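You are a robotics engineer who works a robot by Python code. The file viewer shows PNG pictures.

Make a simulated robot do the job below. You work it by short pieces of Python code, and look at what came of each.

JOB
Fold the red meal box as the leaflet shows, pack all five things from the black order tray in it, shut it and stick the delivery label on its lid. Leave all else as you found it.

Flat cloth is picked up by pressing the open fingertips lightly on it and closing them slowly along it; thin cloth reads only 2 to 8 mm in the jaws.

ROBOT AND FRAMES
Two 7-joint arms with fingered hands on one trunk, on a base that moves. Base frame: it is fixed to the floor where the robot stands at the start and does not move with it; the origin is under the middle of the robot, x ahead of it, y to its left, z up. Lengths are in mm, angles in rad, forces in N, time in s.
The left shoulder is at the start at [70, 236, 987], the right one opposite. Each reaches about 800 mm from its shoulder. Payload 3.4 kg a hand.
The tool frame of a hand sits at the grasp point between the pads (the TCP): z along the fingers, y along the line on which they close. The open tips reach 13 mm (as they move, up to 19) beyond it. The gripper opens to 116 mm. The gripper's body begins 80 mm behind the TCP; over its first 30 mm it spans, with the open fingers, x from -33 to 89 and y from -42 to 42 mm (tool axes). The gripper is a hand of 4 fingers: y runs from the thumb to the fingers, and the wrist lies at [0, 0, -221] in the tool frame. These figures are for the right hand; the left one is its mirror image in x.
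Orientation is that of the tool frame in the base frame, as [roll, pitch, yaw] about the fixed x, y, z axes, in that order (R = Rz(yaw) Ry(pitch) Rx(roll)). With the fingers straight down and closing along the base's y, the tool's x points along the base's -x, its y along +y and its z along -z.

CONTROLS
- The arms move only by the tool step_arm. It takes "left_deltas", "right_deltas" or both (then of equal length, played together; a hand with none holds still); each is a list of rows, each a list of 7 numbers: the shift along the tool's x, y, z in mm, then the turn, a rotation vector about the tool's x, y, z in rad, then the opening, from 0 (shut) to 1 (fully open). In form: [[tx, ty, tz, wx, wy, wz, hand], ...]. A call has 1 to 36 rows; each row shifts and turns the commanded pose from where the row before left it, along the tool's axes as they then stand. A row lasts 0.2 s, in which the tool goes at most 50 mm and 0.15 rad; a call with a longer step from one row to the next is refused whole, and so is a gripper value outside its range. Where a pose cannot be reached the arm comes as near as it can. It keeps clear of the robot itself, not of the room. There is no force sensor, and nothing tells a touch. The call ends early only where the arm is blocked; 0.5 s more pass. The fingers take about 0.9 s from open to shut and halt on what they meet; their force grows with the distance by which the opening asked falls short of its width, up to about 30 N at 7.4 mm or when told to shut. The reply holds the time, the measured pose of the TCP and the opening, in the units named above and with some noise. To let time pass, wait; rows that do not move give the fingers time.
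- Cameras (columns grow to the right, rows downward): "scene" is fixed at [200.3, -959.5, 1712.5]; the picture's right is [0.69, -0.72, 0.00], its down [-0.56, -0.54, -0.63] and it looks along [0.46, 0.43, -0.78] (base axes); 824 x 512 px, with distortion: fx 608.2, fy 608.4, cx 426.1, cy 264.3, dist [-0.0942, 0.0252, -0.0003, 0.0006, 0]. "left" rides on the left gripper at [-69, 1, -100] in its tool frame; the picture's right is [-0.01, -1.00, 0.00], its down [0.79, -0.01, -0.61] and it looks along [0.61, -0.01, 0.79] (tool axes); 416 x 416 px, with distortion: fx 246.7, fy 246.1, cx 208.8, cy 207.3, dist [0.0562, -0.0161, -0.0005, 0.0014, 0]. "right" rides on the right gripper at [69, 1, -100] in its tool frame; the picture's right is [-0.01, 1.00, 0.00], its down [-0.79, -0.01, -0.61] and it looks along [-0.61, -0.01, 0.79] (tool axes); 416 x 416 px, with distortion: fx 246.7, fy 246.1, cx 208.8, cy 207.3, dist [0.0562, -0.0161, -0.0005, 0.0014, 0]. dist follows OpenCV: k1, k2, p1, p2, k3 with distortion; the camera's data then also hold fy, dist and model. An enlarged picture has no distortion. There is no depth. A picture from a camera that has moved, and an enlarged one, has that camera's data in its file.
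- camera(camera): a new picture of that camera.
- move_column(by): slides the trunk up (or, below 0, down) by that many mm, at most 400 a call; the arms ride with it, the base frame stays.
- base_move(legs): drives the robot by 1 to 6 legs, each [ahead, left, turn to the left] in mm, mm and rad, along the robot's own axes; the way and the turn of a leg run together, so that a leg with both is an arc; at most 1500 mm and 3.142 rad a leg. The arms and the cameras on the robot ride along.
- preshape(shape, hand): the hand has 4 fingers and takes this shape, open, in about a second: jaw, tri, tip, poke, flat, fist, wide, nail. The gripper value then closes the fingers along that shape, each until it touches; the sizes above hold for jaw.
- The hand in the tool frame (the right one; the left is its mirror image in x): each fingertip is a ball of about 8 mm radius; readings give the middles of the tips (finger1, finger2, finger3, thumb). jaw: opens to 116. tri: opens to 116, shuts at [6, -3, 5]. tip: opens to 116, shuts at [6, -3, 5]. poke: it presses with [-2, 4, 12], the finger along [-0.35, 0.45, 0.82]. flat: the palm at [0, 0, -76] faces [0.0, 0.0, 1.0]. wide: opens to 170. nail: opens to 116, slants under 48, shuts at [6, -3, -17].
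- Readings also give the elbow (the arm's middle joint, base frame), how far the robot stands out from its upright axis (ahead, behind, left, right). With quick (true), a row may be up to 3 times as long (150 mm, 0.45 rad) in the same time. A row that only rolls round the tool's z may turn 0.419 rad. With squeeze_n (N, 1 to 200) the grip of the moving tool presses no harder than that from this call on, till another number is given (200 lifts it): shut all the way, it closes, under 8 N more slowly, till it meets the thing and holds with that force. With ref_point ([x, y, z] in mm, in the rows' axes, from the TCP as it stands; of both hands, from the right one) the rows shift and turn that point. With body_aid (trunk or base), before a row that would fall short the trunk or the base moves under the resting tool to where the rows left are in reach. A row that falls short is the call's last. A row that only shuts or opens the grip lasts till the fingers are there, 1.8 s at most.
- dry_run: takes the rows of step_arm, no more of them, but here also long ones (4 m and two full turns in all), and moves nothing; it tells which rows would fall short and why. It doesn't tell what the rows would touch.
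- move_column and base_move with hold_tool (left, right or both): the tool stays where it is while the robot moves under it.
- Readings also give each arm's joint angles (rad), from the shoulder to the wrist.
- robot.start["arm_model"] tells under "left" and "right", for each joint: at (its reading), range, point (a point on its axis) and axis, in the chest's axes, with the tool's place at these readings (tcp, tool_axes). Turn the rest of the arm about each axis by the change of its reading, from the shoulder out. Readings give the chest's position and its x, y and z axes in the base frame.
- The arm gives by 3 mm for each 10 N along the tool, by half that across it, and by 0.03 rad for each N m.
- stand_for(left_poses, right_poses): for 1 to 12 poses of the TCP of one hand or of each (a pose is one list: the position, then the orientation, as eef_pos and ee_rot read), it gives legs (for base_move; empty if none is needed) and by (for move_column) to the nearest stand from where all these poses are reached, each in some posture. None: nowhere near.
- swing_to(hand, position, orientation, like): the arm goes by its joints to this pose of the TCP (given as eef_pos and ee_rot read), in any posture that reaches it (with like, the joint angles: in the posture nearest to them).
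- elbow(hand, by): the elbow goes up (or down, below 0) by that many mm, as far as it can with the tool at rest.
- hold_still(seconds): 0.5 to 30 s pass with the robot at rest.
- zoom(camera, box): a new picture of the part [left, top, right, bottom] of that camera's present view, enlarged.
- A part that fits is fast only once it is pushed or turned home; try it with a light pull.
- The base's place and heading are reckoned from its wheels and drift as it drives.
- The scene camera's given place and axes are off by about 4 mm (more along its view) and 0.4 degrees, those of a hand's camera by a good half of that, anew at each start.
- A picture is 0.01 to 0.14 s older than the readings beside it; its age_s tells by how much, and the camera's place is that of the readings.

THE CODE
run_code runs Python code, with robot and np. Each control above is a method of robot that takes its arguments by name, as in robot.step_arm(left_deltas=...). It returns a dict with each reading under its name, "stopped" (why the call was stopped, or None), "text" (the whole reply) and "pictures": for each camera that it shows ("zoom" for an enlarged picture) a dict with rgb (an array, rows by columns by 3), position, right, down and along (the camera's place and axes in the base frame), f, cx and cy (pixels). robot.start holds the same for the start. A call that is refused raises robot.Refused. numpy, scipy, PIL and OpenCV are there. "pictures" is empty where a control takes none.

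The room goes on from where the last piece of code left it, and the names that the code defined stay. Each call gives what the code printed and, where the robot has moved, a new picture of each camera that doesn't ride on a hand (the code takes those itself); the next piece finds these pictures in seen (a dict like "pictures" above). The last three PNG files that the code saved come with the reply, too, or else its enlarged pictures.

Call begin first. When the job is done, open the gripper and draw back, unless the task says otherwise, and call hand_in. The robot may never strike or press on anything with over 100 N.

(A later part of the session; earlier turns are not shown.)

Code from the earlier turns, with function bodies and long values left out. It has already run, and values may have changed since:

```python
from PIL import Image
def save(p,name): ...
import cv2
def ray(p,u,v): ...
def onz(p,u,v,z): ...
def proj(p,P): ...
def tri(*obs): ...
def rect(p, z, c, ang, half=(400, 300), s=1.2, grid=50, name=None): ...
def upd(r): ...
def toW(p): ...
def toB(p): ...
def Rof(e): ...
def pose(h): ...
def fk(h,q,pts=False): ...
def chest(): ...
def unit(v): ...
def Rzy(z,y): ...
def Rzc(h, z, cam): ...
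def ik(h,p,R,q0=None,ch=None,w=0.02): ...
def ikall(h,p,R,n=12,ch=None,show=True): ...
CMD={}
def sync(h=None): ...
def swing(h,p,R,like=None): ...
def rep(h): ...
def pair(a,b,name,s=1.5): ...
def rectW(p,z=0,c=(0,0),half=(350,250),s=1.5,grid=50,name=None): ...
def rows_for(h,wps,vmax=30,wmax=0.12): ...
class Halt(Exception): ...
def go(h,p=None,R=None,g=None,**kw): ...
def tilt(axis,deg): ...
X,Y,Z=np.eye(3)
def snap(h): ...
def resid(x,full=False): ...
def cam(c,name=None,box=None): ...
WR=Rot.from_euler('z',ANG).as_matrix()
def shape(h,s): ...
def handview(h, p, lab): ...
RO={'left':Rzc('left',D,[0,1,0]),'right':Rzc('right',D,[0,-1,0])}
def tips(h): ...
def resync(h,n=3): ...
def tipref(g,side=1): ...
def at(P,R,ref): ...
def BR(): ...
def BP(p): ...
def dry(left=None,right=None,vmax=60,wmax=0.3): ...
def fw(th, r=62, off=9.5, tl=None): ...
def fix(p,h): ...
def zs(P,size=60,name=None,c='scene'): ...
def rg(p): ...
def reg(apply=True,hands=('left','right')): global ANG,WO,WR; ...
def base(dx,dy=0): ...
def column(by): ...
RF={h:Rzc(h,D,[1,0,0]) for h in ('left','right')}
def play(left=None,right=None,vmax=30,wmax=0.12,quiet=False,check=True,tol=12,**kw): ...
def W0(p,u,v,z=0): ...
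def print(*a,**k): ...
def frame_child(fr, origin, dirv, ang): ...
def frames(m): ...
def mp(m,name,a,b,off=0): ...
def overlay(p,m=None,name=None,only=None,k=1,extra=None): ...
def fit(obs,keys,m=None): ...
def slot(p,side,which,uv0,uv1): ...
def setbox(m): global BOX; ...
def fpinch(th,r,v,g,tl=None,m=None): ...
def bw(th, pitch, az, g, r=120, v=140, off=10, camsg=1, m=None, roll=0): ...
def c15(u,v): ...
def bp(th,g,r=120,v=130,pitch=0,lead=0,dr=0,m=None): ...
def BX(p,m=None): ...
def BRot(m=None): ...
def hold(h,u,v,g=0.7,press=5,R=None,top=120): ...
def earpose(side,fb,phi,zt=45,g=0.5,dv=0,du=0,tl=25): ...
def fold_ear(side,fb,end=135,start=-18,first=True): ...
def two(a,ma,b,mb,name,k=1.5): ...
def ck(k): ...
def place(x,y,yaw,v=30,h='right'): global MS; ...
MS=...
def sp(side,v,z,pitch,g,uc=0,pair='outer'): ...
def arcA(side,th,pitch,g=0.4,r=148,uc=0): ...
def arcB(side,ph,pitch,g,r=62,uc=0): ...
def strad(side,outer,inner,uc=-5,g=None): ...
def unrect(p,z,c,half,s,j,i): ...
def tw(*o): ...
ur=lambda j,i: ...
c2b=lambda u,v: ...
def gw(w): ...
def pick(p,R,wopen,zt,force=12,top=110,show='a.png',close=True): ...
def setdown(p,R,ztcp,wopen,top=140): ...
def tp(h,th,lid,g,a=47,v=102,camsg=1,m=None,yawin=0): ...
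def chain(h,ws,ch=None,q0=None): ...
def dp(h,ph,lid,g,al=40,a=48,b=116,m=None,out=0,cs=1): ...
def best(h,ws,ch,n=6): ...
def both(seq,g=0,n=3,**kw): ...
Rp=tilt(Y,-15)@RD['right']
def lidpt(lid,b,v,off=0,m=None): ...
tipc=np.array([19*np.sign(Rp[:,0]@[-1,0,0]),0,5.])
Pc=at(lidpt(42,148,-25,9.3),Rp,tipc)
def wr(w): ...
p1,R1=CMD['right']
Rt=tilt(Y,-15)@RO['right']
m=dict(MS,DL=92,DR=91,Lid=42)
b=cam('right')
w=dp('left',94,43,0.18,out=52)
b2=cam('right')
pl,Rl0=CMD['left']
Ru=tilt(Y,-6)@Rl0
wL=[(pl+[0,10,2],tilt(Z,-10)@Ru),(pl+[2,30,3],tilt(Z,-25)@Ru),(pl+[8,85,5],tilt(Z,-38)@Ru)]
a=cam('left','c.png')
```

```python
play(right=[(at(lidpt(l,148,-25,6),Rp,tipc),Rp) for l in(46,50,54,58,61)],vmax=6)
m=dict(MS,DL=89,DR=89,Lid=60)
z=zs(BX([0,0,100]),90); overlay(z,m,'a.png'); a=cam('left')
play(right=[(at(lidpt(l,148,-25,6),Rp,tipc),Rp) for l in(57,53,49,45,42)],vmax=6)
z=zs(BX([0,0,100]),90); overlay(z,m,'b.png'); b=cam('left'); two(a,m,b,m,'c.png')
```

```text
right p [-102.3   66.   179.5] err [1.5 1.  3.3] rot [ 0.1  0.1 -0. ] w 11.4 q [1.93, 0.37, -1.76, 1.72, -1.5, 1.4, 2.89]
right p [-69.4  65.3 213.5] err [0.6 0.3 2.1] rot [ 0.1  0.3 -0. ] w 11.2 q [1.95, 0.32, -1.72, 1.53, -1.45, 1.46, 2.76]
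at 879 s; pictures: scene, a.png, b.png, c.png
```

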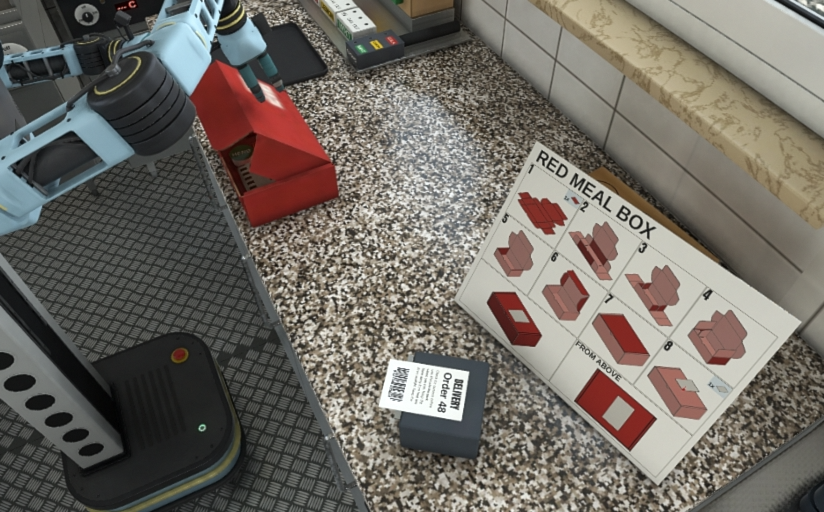

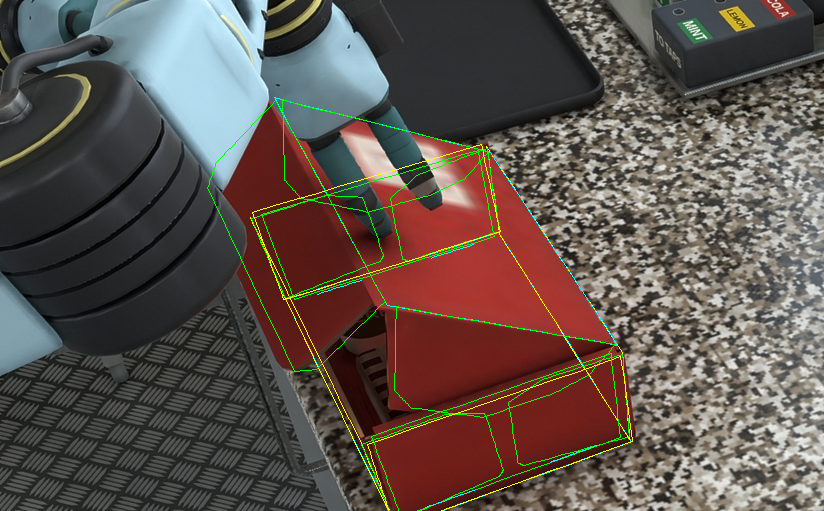

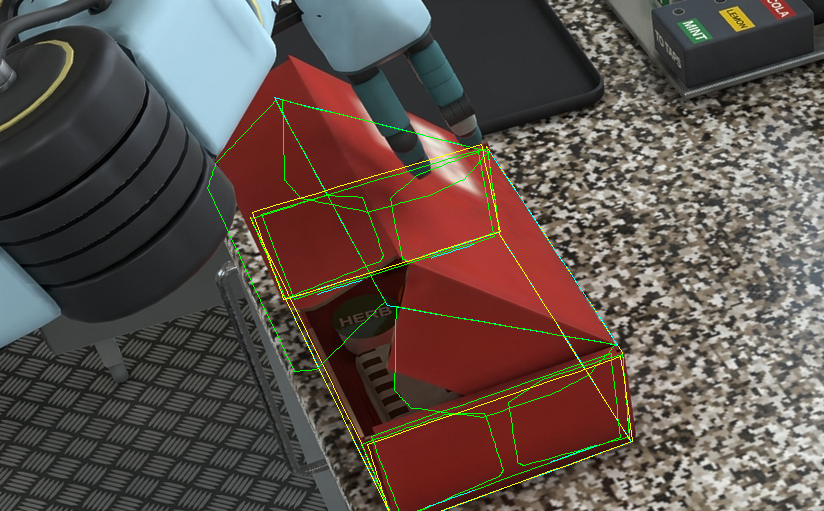

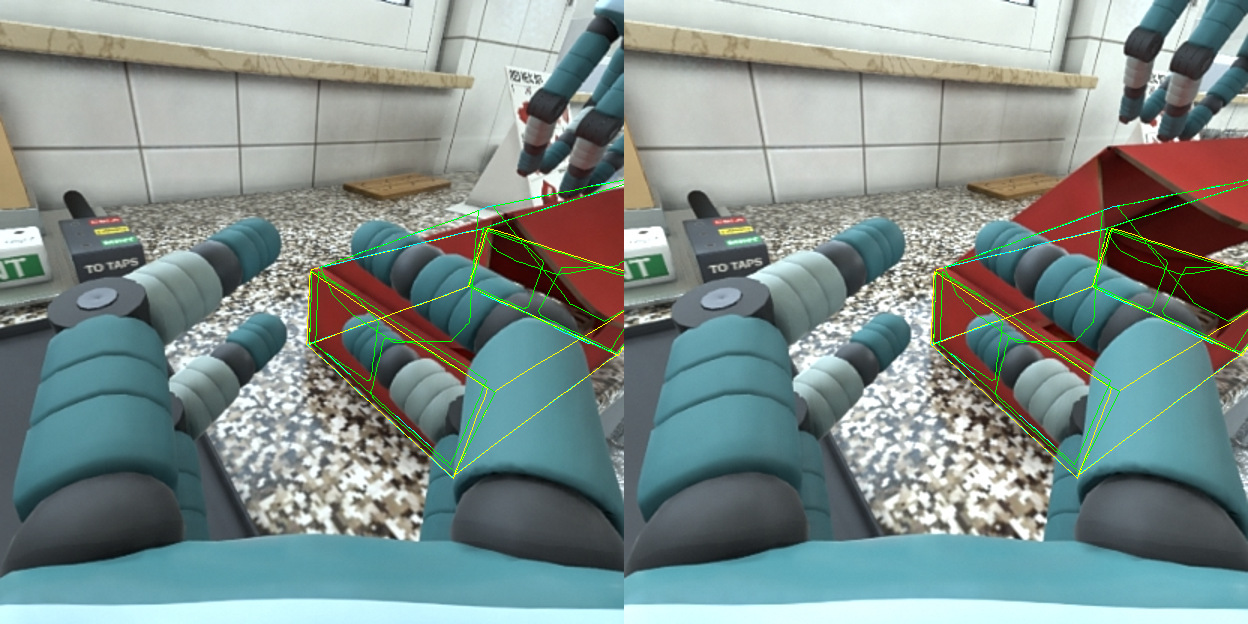

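```python
play(right=[(at(lidpt(l,148,-25,6),Rp,tipc),Rp) for l in(46,50,54,58,62,66,69)],vmax=7,quiet=True)
play(right=[(at(lidpt(l,148,-25,6),Rp,tipc),Rp) for l in(65,60,55,50,45,42)],vmax=7,quiet=True)
z1=zs(BX([0,0,100]),90,'a.png')
upd(robot.hold_still(seconds=8))
z2=zs(BX([0,0,100]),90); m=dict(MS,DL=89,DR=89,Lid=54); overlay(z2,m,'b.png')
```

```text
at 893 s; pictures: scene, a.png, b.png
```

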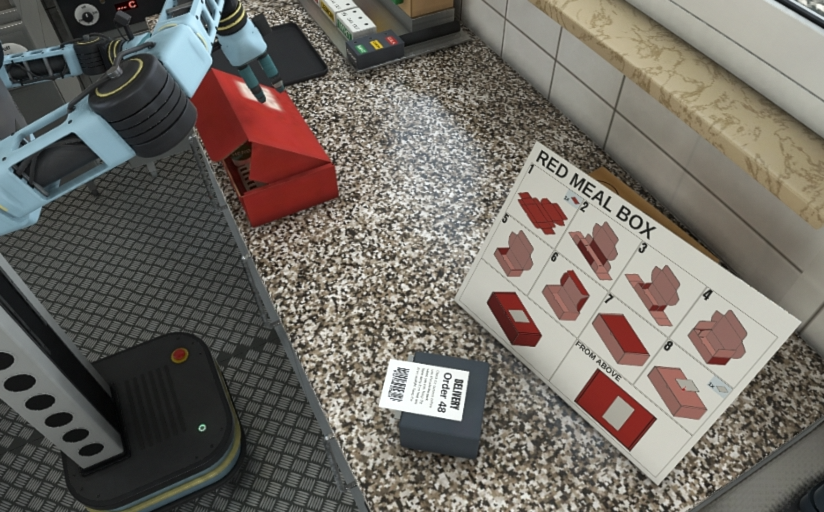

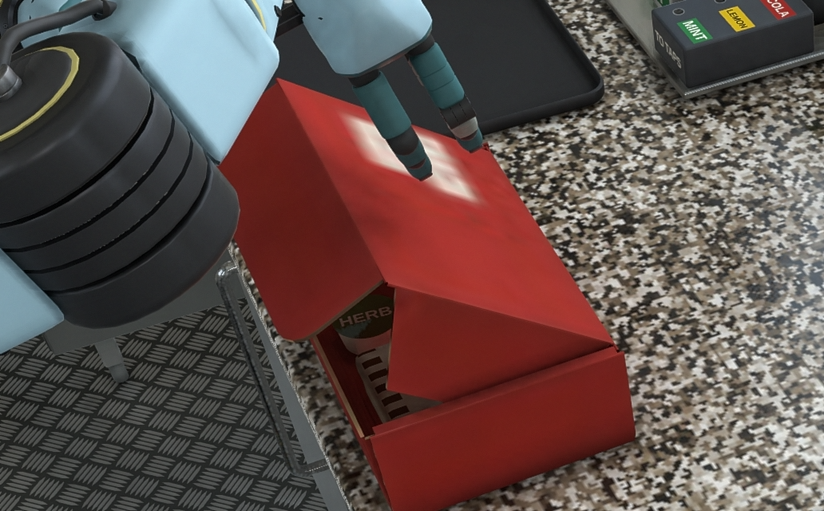

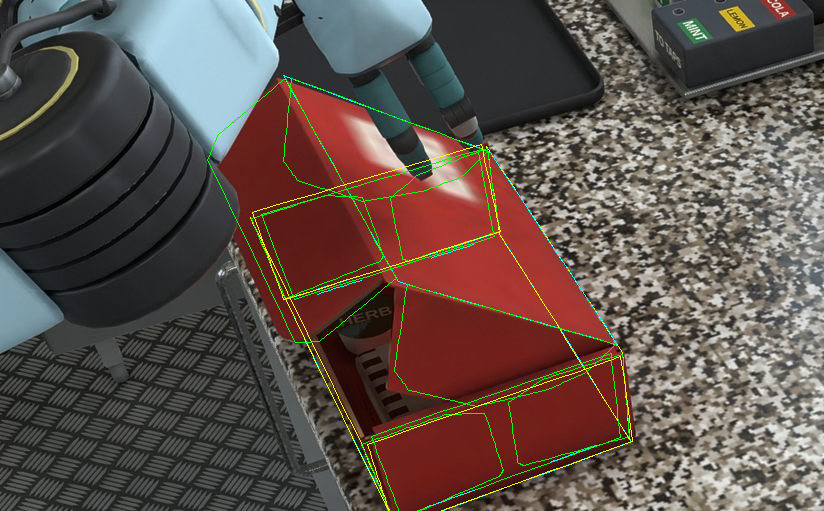

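```python
MS.update(DL=89,DR=89,Lid=54)
play(right=[(CMD['right'][0]+[0,0,40],),((-170,-120,270),tilt(Y,-15)@RO['right'],0.6)],quiet=True)
play(left=[((-150,490,215),)],quiet=True)
Rt=tilt(Y,-15)@RO['left']
swing('left',(-150,490,270),Rt,like=[1.9,1.3,-1.6,1.6,-1.5,1.6,0.3])
play(left=[((-150,340,230),Rt,0.6)],quiet=True)
base(52,0); reg()
a=cam('left');b=cam('right');two(a,MS,b,MS,'a.png')
```

```text
left p [-150.   490.   269.8] err [ 0.  -0.  -0.2] rot [-0.1 -0.1  0. ] w 21.6 q [1.73, 1.47, -1.25, 1.92, -1.51, 1.78, 0.47]
chest [-532.5   92.9  323.9] [220.5, 31.5, -0.313]
reg n 970 V range -392.0 328.0 shift [-0.7 -1.5 -0.3] res 1.15
at 908 s; pictures: scene, a.png
```

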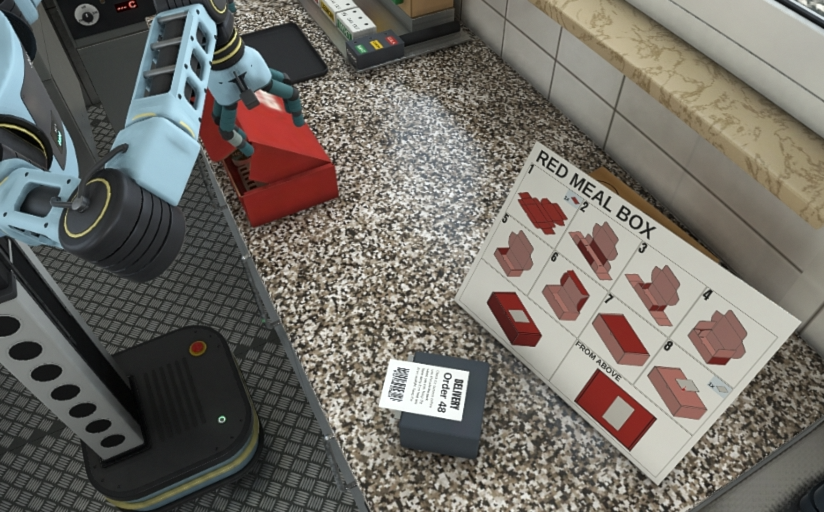

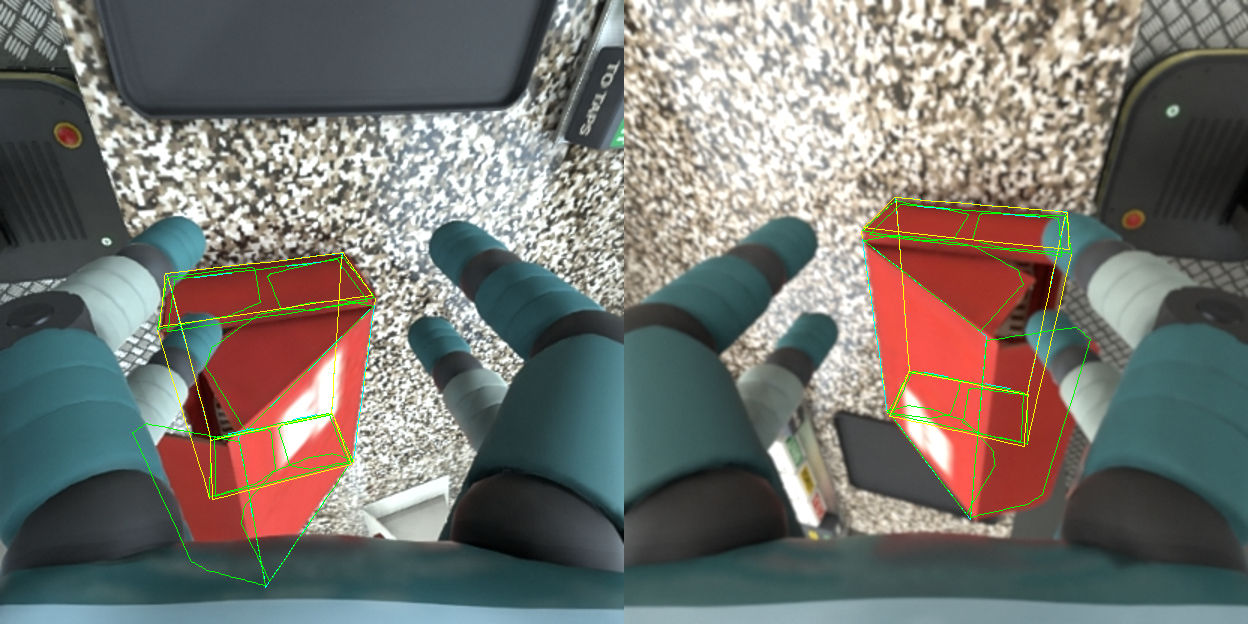

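```python
Rv=Rzc('right',[0.1,0.55,-0.8],[0,-1,0])
play(right=[((-150,-170,200),Rv,1.0),((-150,-160,160),Rv,1.0)],quiet=True); resync('right',2)
b=cam('right'); overlay(b,MS,'a.png',k=2)
u,v=proj(b,toB(BX([-60,-124,110])))[0]; zb=cam('right',None,[int(u-70),int(v-70),int(u+70),int(v+70)]); 
Image.fromarray(cv2.resize(zb['rgb'].astype(np.uint8),None,fx=2,fy=2,interpolation=cv2.INTER_CUBIC)).save('b.png'); overlay(zb,MS,'c.png',k=2)
```

```text
at 911 s; pictures: scene, a.png, b.png, c.png
```

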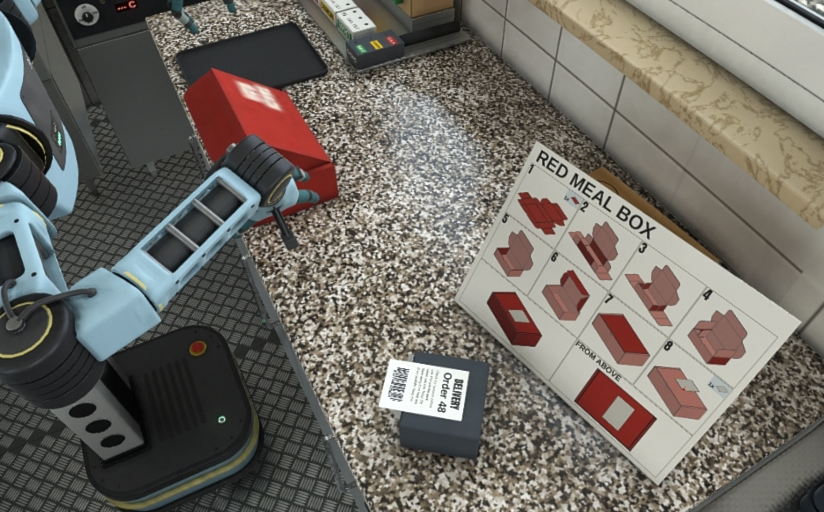

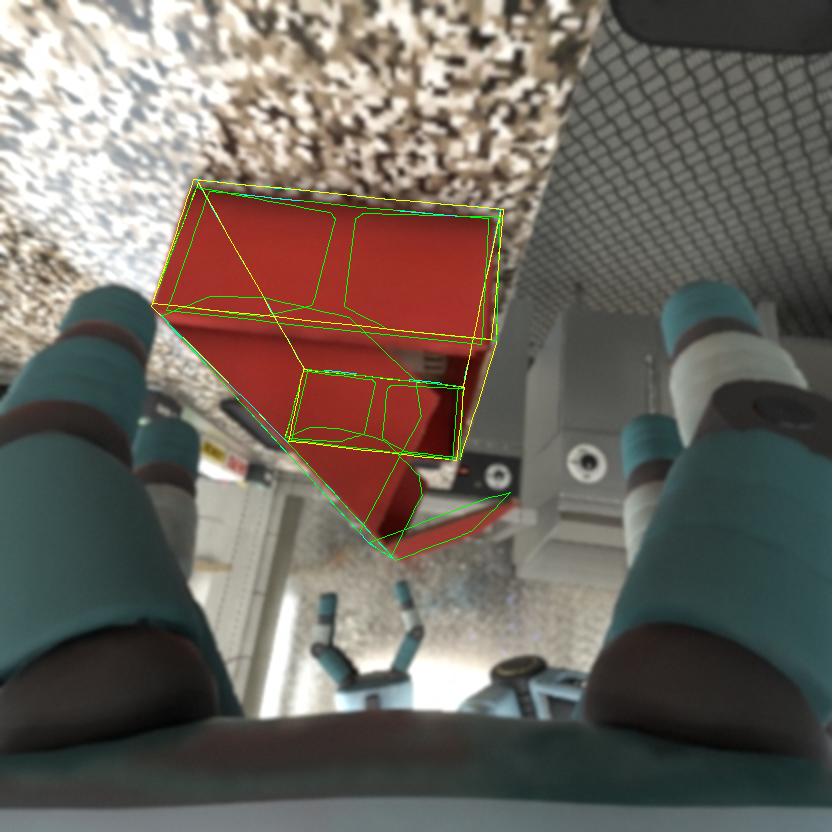

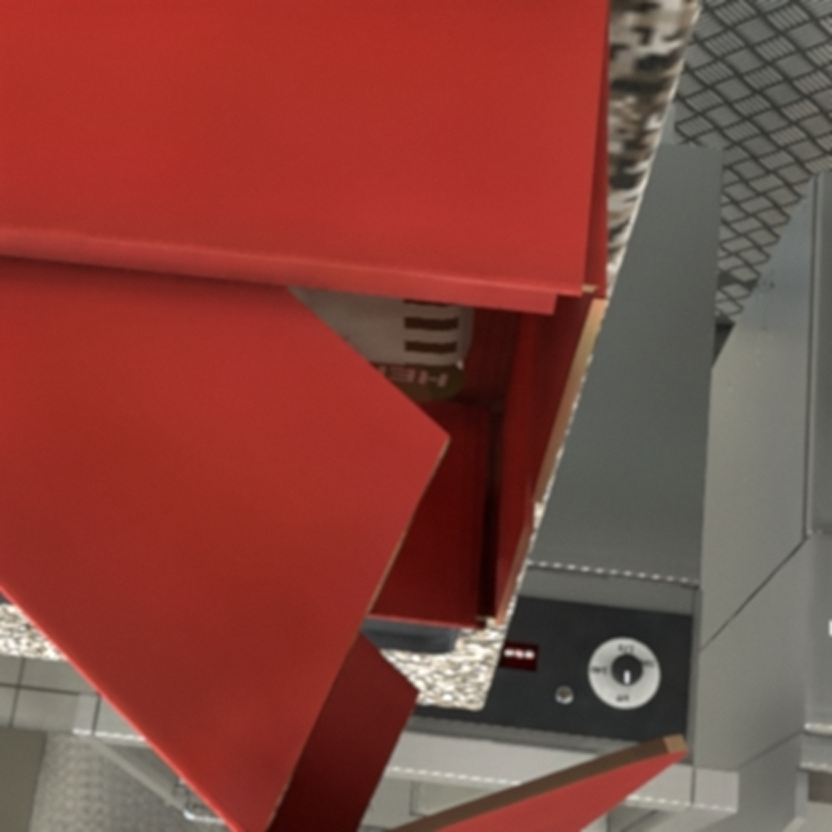

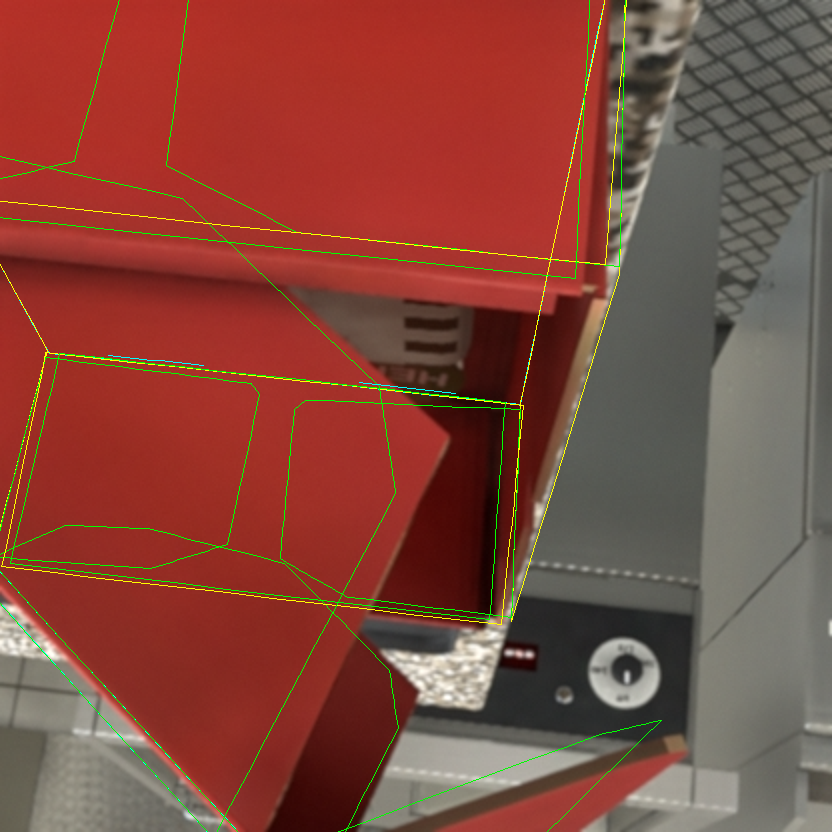

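```python
Rvl=Rzc('left',[0.1,-0.55,-0.8],[0,1,0])
play(left=[((-150,345,165),Rvl,1.0)],quiet=True); resync('left',2)
a=cam('left'); b=cam('right')
def big(p,name,k=3,box=(60,60,300,300)):
    im=cv2.resize(p['rgb'].astype(np.uint8),None,fx=k,fy=k,interpolation=cv2.INTER_CUBIC); Image.fromarray(im).save(name)
big(a,'a.png',2.5); big(b,'b.png',2.5); overlay(a,MS,'c.png',k=2.5)
```

```text
at 914 s; pictures: scene, a.png, b.png, c.png
```

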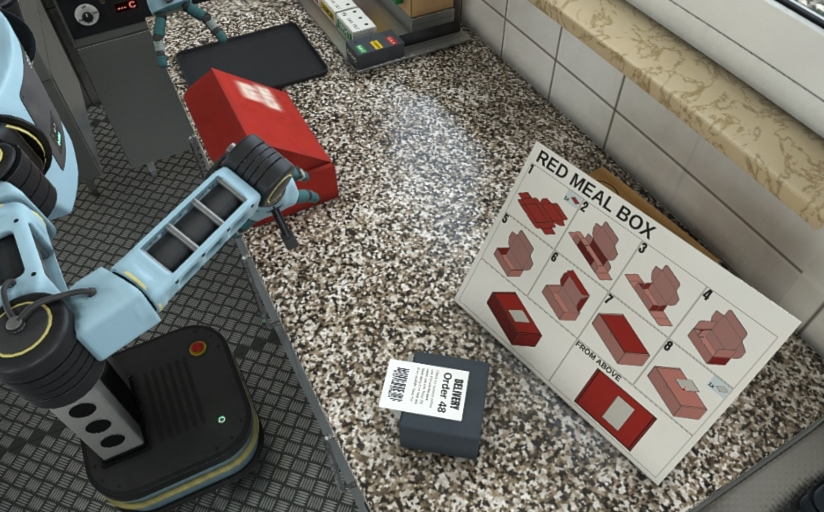

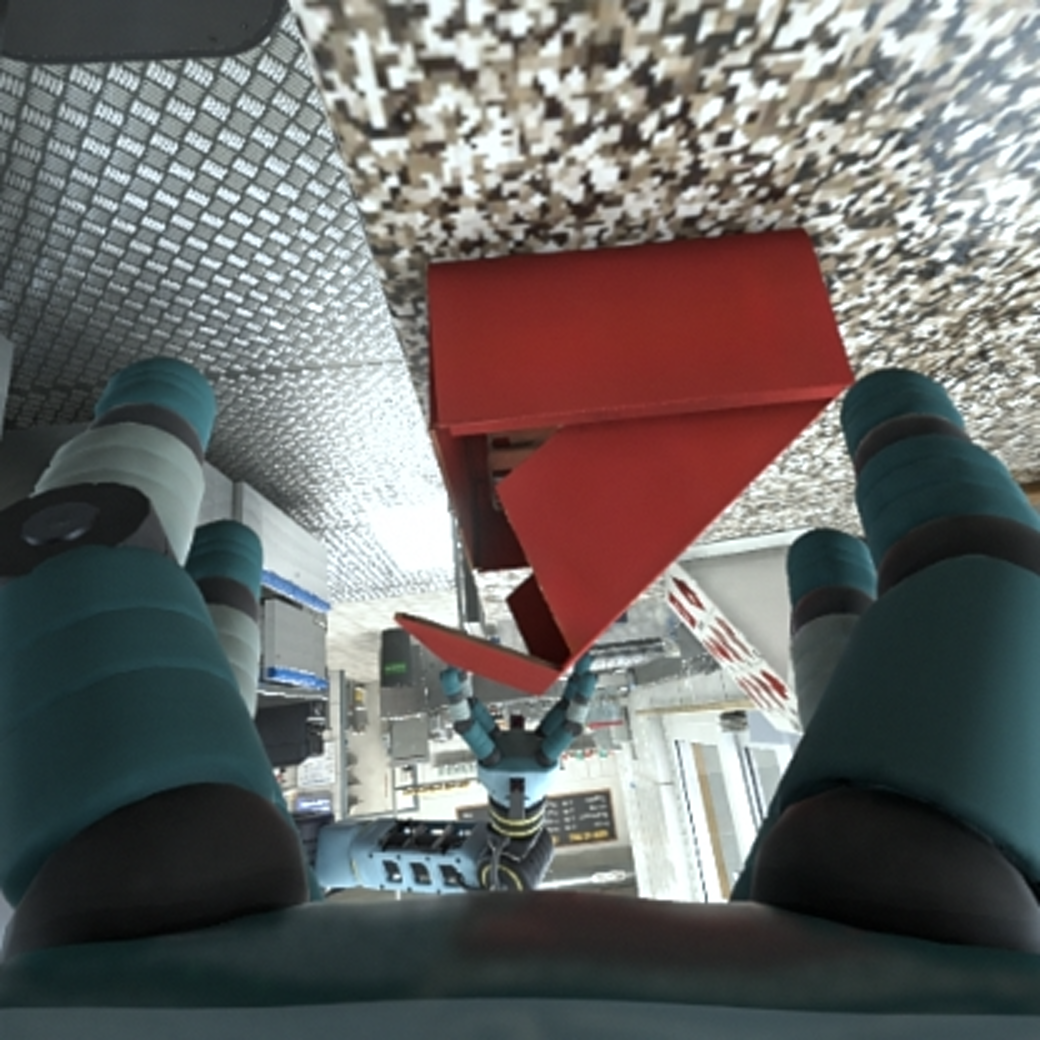

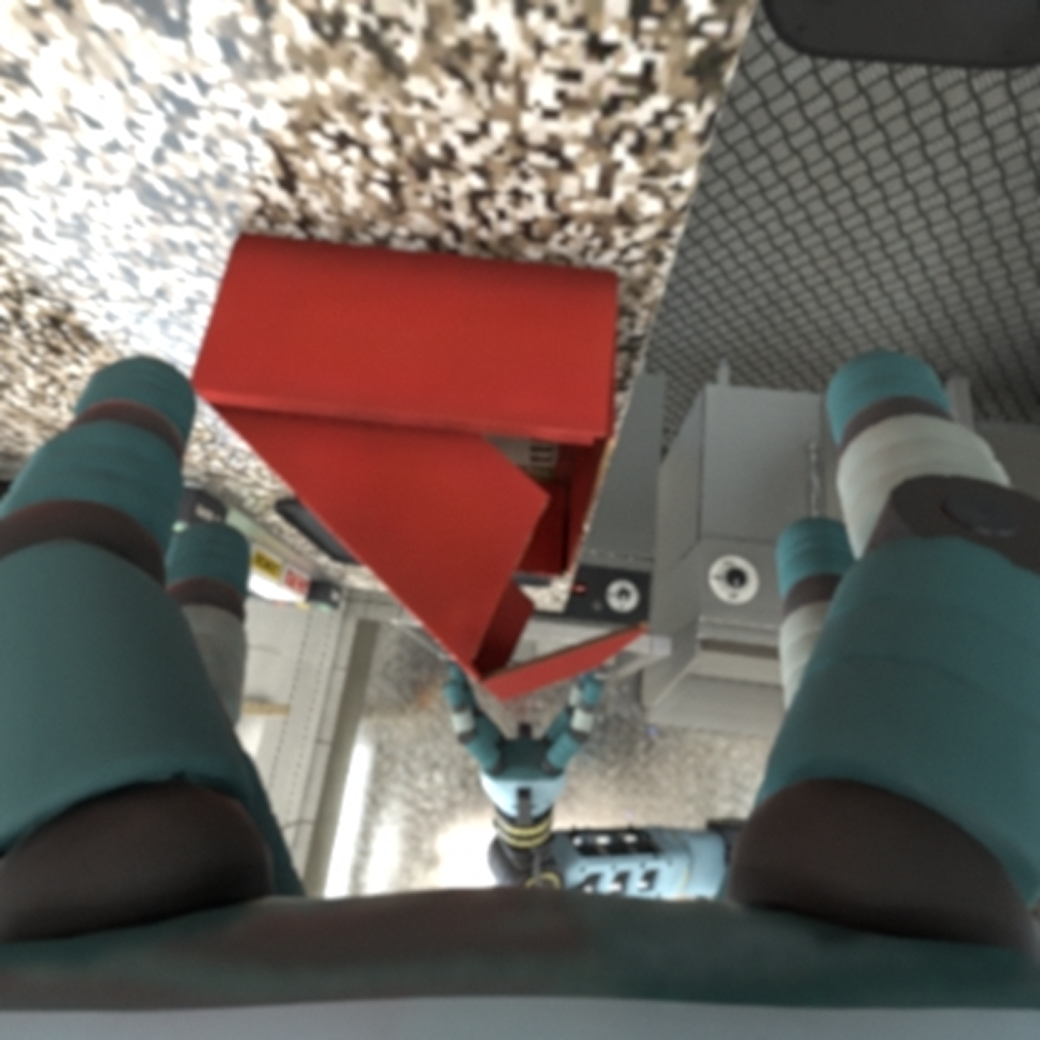

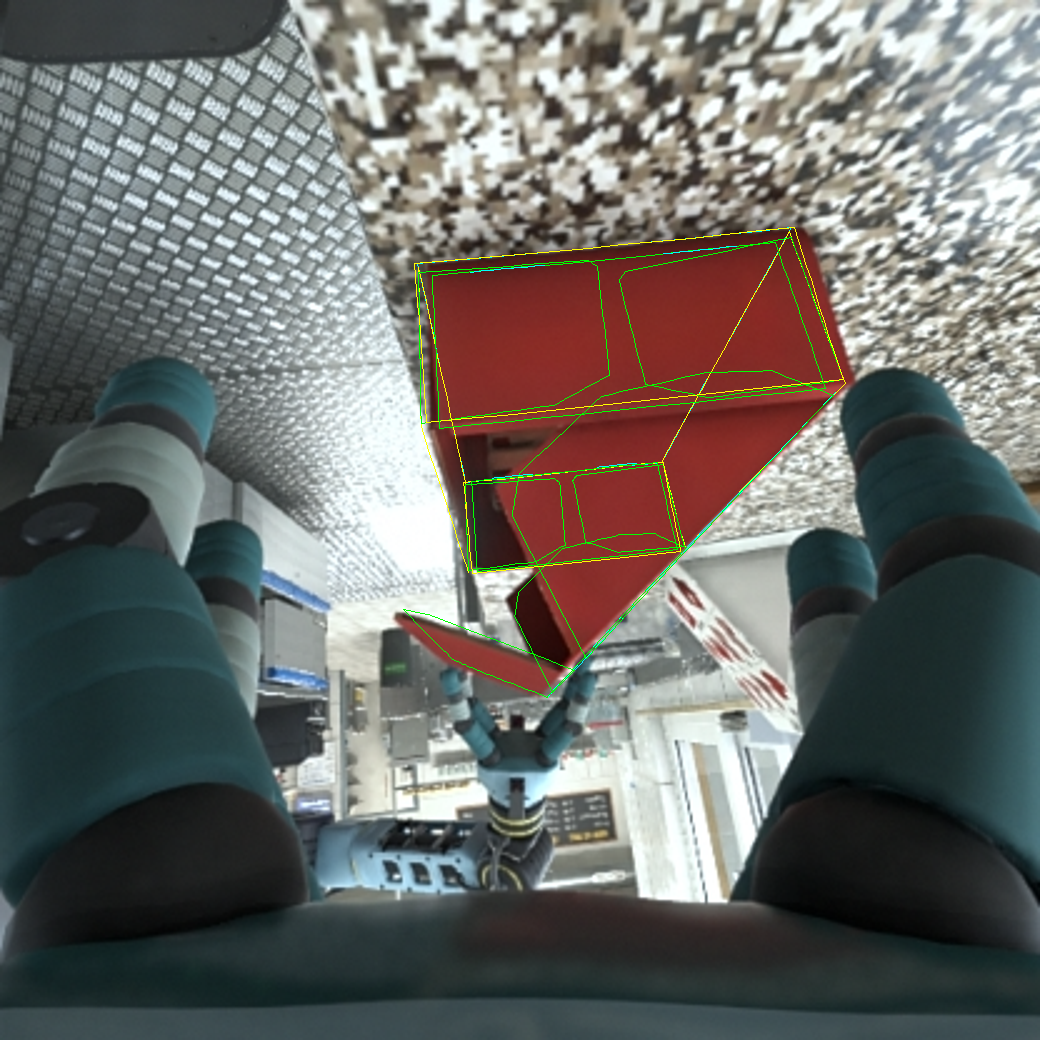

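```python
c25=lambda u,v:np.array([(u+0.5)/2.5-0.5,(v+0.5)/2.5-0.5])
obs=[(a,c25(429,265),'SL',0,-88.5,-1.2),(a,c25(806,229),'SL',0,88.5,-1.2),(a,c25(437,424),'SL',83,-88.5,-1.2),(a,c25(851,380),'SL',83,88.5,-1.2),
(b,c25(616,273),'SR',0,-88.5,-1.2),(b,c25(241,236),'SR',0,88.5,-1.2),(b,c25(606,435),'SR',83,-88.5,-1.2),(b,c25(194,388),'SR',83,88.5,-1.2)]
m=fit(obs,['x','y','yaw','z'])
def onV(p,uv,V):
    o,d=ray(p,*uv); o=toW(o); d=WR.T@d; return o+d*(V-o[1])/d[1]
y=m['y']
for nm,p,uv,V in(('crease L',a,(543,693),124),('crease R',b,(499,699),-124),('tip L',a,(395,617),106),('tip R',b,(647,628),-106),('fw L',a,(431,427),132),('fw R',b,(612,436),-132),('hinge L',a,(838,394),124),('hinge R',b,(206,399),-124)):
    print(nm,onV(p,c25(*uv),y+V))
print('model',mp(dict(m),'Lid',169,0),mp(m,'T',76,0),mp(m,'F',81.5,0),mp(m,'Lid',0,0))
```

```text
{'x': -87.5, 'y': 93.4, 'yaw': -0.3, 'z': 4.6} res [-3.2 -1.6  0.5 -1.5 -1.2  0.5  3.2  1.   3.1 -0.6 -1.1 -1.7  1.2  0.6 -3.4  0.6]
crease L [-143.6  217.4  196.7]
crease R [-145.2  -30.6  195. ]
tip L [-200.5  199.4  158.4]
tip R [-201.9  -12.6  158.7]
fw L [-177.   225.4   85.2]
fw R [-178.4  -38.6   84.8]
hinge L [  0.1 217.4  85.4]
hinge R [ -0.4 -30.6  84.1]
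model [-127.4   93.6  192.5] [-195.1   94.   158. ] [-179.    93.9   86. ] [ 4.  92.9 86.2]
at 914 s; pictures: none, as the robot has not moved
```

```python
for nm,p,uv,V in(('crease L',a,(567,668),124),('crease R',b,(479,680),-124),('crease far by L',a,(543,693),-124),('crease far by R',b,(499,699),124)):
    print(nm,onV(p,c25(*uv),y+V))
print(tw((a,*c25(567,668)),(b,*c25(499,699))),tw((a,*c25(543,693)),(b,*c25(479,680))))
print(pose('left'),pose('right'),toW(a['position']),toW(b['position']))
```

```text
crease L [-133.3  217.4  188.6]
crease R [-136.7  -30.6  189.1]
crease far by L [-132.5  -30.6  185.8]
crease far by R [-132.7  217.4  187.3]
(array([-132.9,  209.6,  187.8]), [0.3, 0.3]) (array([-133.9,    1.9,  187.3]), [0.0, 0.0])
(array([-149.1,  343.6,  165.4]), array([[-0.1, -1. ,  0.1],
       [-0.8, -0. , -0.6],
       [ 0.6, -0.1, -0.8]])) (array([-149.6, -160.2,  160. ]), array([[ 0.1, -1. ,  0.1],
       [-0.8,  0. ,  0.6],
       [-0.6, -0.1, -0.8]])) [-154.3  458.5  207.2] [-157.4 -273.3  202.7]
at 914 s; pictures: none, as the robot has not moved
```

```python
MS.update(x=-88,y=93,yaw=-0.2,z=2.3,B=90,Lid=52.5,T=60,F=89.5)
HG=np.array([-1.,0,84]); LL=168.
def balls(lam,th,at_=49,d=45,gA=0,gB=0,V=113):
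    l=np.radians(lam); t=np.radians(lam-th)
    el=np.array([-np.cos(l),0,np.sin(l)]); nl=np.array([np.sin(l),0,np.cos(l)])
    et=np.array([-np.cos(t),0,np.sin(t)]); nt=np.array([np.sin(t),0,np.cos(t)])
    C=HG+LL*el+[0,V,0]
    return C+at_*et+(9.25+gA)*nt, C-d*el+(9.25+gB)*nl, C+74.5*et
def hand2(A,B):
    dv=B-A; s=np.linalg.norm(dv); e=dv/s; z=np.array([e[2],0,-e[0]])
    R=Rzc('right',z,[0,-1,0]); return ((A+B)/2-5*z,R,(s-16)/116)
def sd(*k,**kw): A,B,_=balls(*k,**kw); return hand2(A,B)
for lam,th in((37.5,60),(34,80),(31,100),(30,106),(26,106),(22,104)):
    w=sd(lam,th); print(lam,th,np.round(w[0]),np.round(w[1][:,2],2),round(w[2],2),'tip',np.round(balls(lam,th)[2],1))
PB=np.array([31.5,133,60])
play(left=[((-110,350,200),RO['left'],1.0),((10,300,200),tilt(Z,-50)@RO['left']),((45,180,170),RF['left']),((42,133,130),RF['left'])],quiet=True); resync('left',2)
play(left=[((42,133,130),RF['left']),(PB+[8,0,0],)],vmax=15)
e=pose('left')[0]-CMD['left'][0]
play(left=[(PB-e,)],vmax=3); print(tips('left'))
w=sd(37.5,60,gA=5,gB=5)
play(right=[((-150,-150,260),RO['right'],w[2]),(w[0]+[0,0,75],w[1])],quiet=True); resync('right',2)
play(right=[(w[0]+[0,0,75],w[1]),w],vmax=12)
a=cam('left');b=cam('right');two(a,MS,b,MS,'a.png')
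```

```text
37.5 60 [-137.  113.  176.] [-0.1  0.  -1. ] 0.64 tip [-203.1  113.   157.8]
34 80 [-140.  113.  160.] [ 0.1  0.  -1. ] 0.59 tip [-192.   113.   124.4]
31 100 [-138.  113.  146.] [ 0.4  0.  -0.9] 0.51 tip [-171.7  113.   101. ]
30 106 [-137.  113.  143.] [ 0.4  0.  -0.9] 0.48 tip [-164.5  113.    95.7]
26 106 [-141.  113.  133.] [ 0.5  0.  -0.9] 0.48 tip [-164.9  113.    84.3]
22 104 [-145.  113.  123.] [ 0.5  0.  -0.8] 0.49 tip [-167.1  113.    73.2]
left p [ 39.5 134.4  58.3] err [ 0.   1.4 -1.7] rot [ 0.  -0.1 -0.1] w 115.7 q [1.46, 0.15, -1.51, 0.96, -1.7, 1.54, -0.75]
left p [ 33.3 132.8  60.6] err [ 1.8  1.2 -1.1] rot [ 0.  -0.1 -0.1] w 115.7 q [1.46, 0.18, -1.51, 1.03, -1.7, 1.55, -0.71]
[[ 52.1 198.7  56. ]
 [ 14.2 198.9  55.6]
 [ 13.9  67.2  56.7]
 [ 51.7  66.5  55.8]]
right p [-137.9  112.7  181.5] err [-1.  -0.3  1.1] rot [-0.1  0.1  0.1] w 78.1 q [1.87, 0.22, -1.65, 1.61, -1.18, 1.57, 1.36]
at 930 s; pictures: scene, a.png
```

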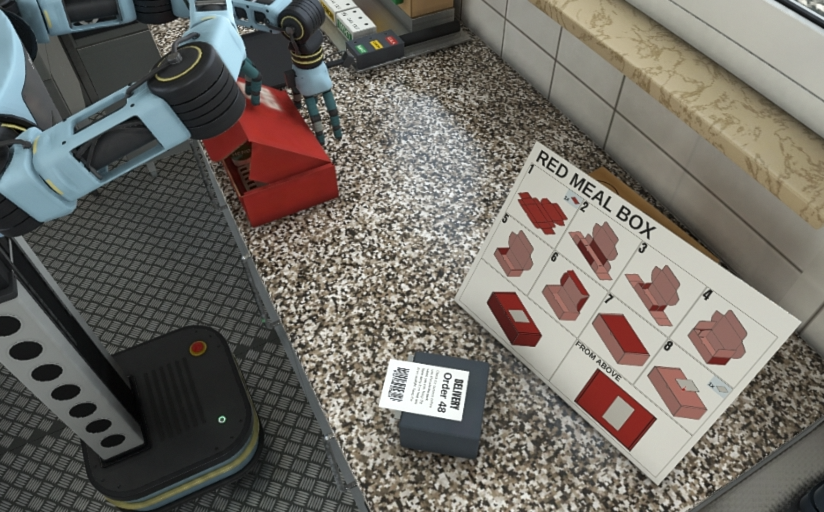

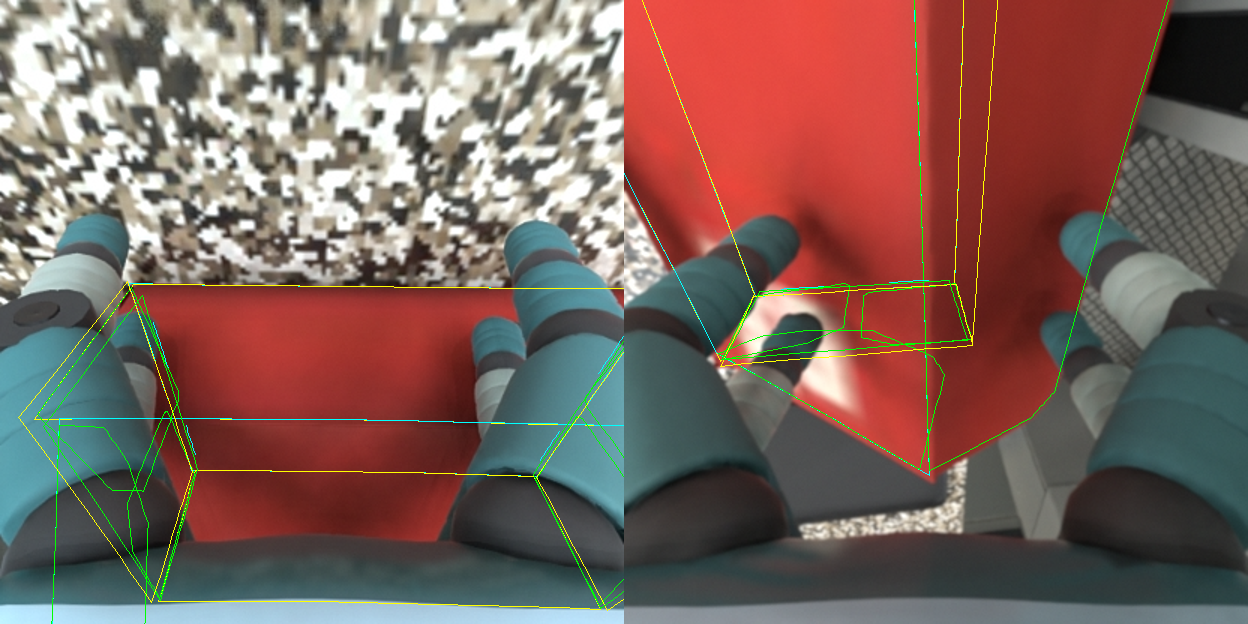

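```python
play(left=[(CMD['left'][0]+[-3,0,0],)],vmax=2,quiet=True)
play(right=[sd(l,t)+(2,) for l,t in((37,62),(36,70),(35,78),(34,86),(33,93),(32,99),(31,104))])
m=dict(MS,Lid=59,T=104)
b=cam('right'); overlay(b,m,'a.png',k=2); big(b,'c.png',2)
z=zs(BX([-60,-100,100]),50,'b.png')
```

```text
right p [-138.   113.3  146.5] err [-1.1  0.3  1.1] rot [0.3 0.1 0.1] w 57.8 q [2.0, 0.23, -1.81, 2.04, -1.67, 1.35, 1.81]
at 935 s; pictures: scene, a.png, c.png, b.png
```

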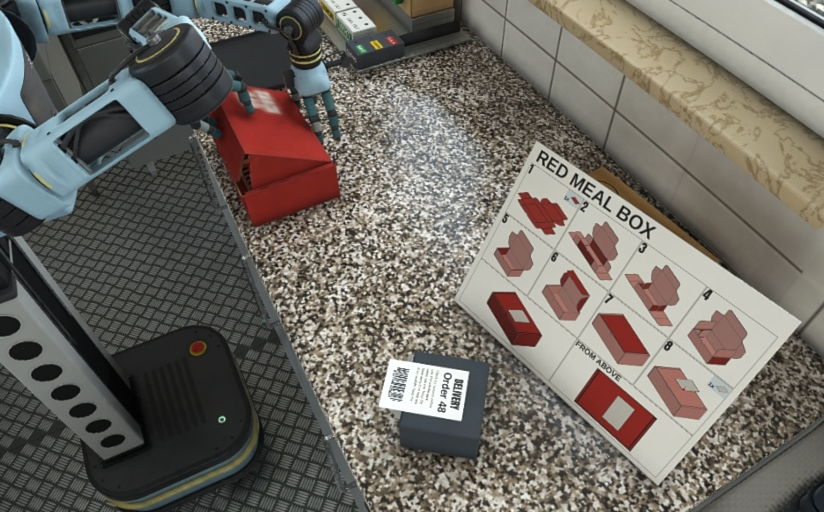

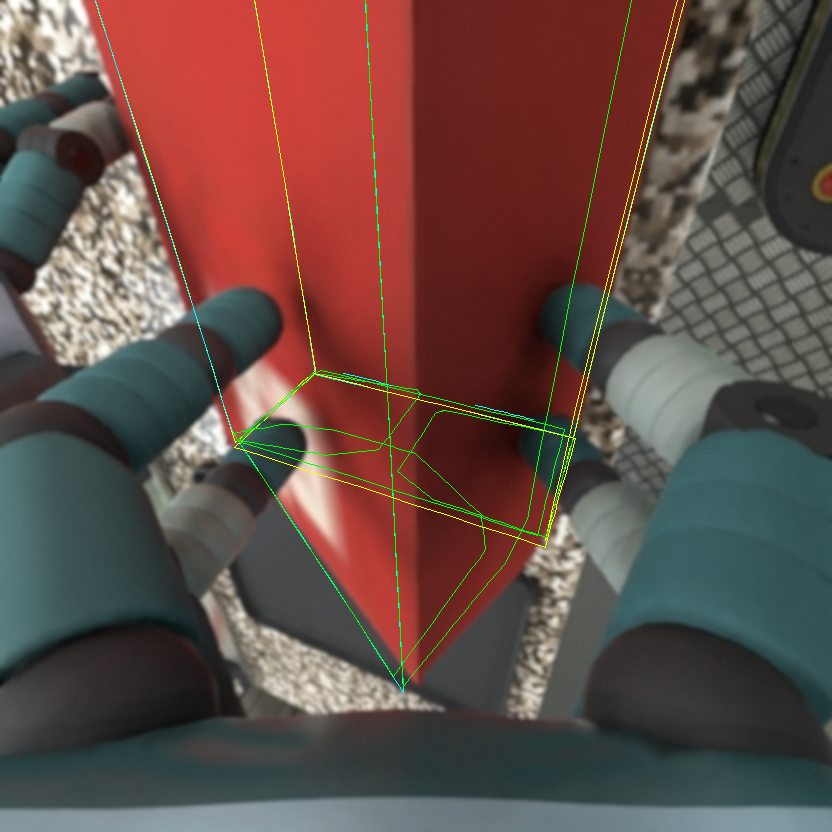

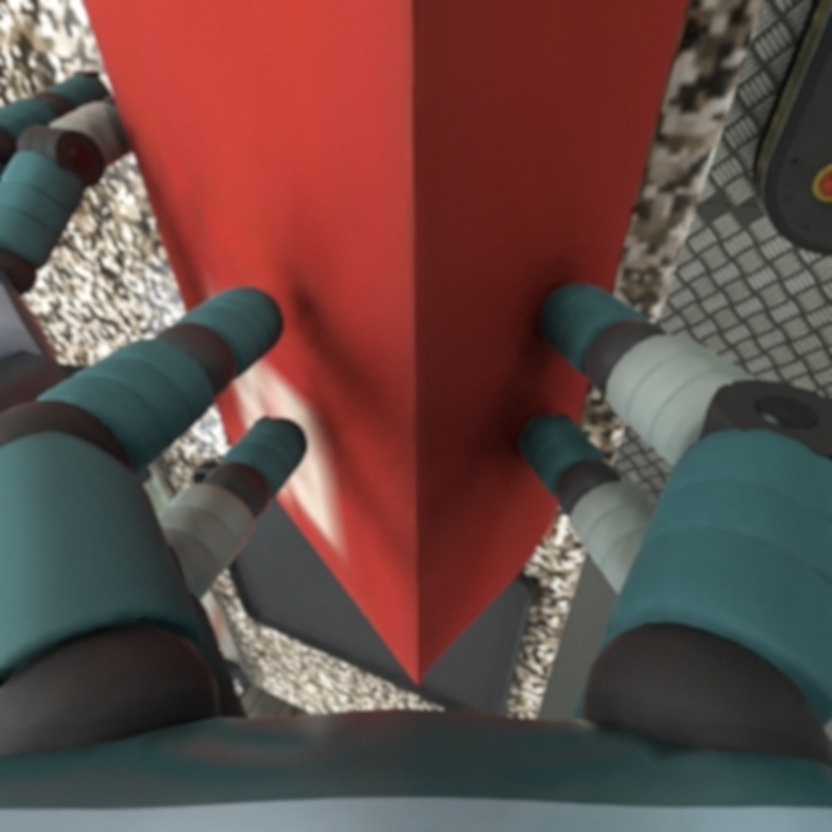

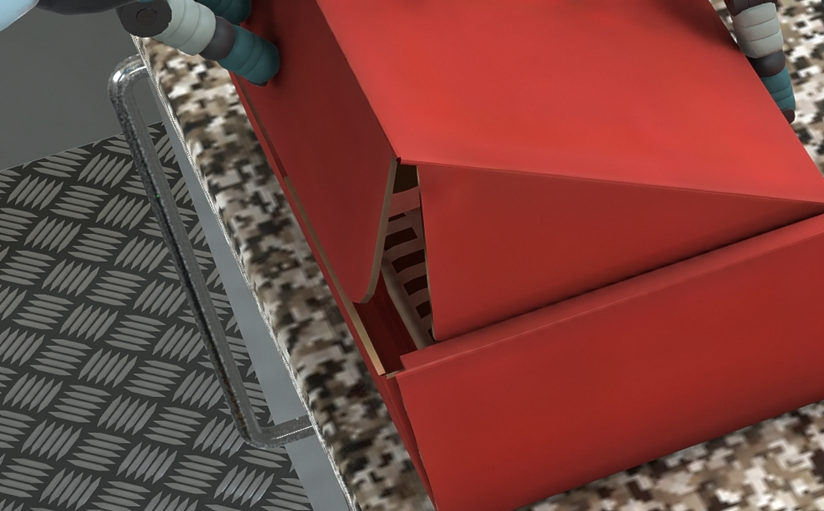

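```python
y=93
for nm,uv,V in(('crease R',(398,158),-124),('tip R',(357,303),-106),('fw R',(384,373),-132),('fw notch',(287,178),-20)):
    print(nm,onV(z,np.array(uv,float),y+V))
z2=zs(BX([-85,-80,85]),24,'a.png')
zb=cam('right',None,[260,0,380,140]); big(zb,'b.png',2)
```

```text
crease R [-149.1  -31.   166.8]
tip R [-175.1  -13.    96.2]
fw R [-176.3  -39.    84.5]
fw notch [-176.9   73.    89.2]
at 935 s; pictures: a.png, b.png
```

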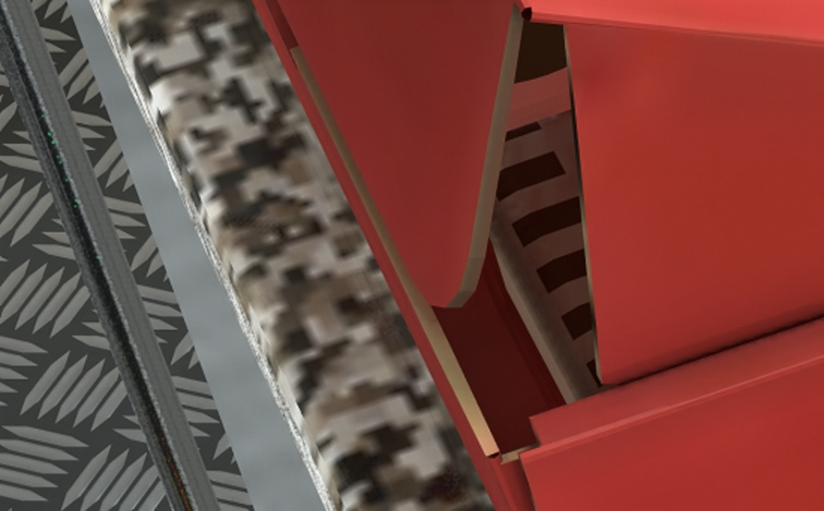

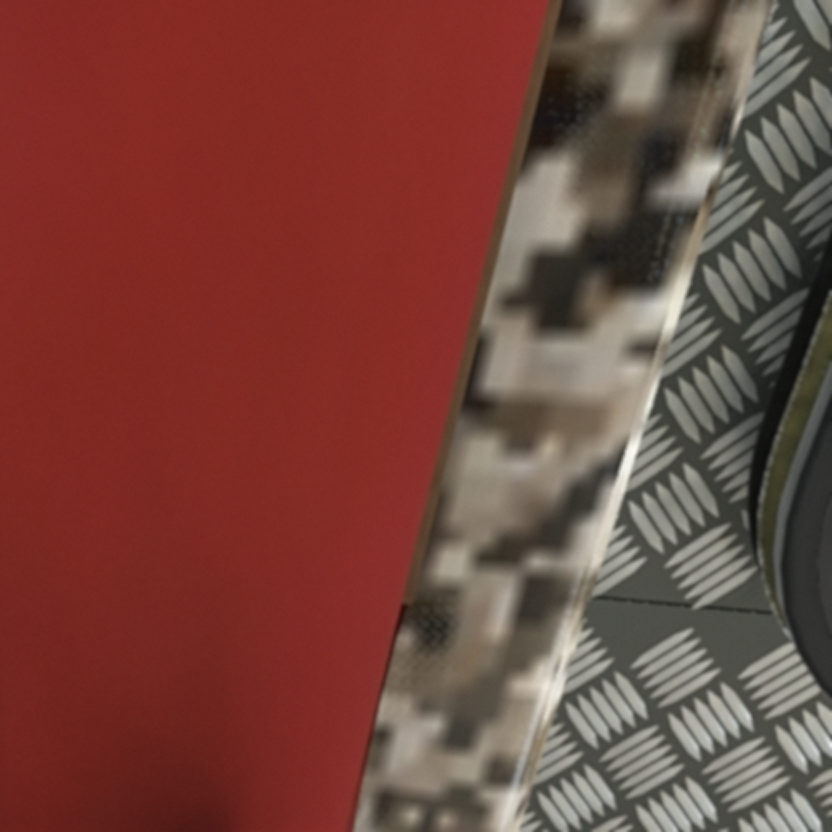

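```python
play(right=[sd(l,t)+(2,) for l,t in((30,106),(29.5,109))])
z=zs(BX([-60,-100,100]),50,'b.png'); zb=cam('right'); big(zb,'c.png',2)
z2=zs(BX([-85,-80,85]),24,'a.png')
```

```text
right p [-138.6  113.8  142.1] err [-1.9  0.8  1.2] rot [0.1 0.1 0.1] w 55.0 q [2.01, 0.21, -1.84, 2.08, -1.75, 1.35, 1.89]
at 936 s; pictures: scene, b.png, c.png, a.png
```

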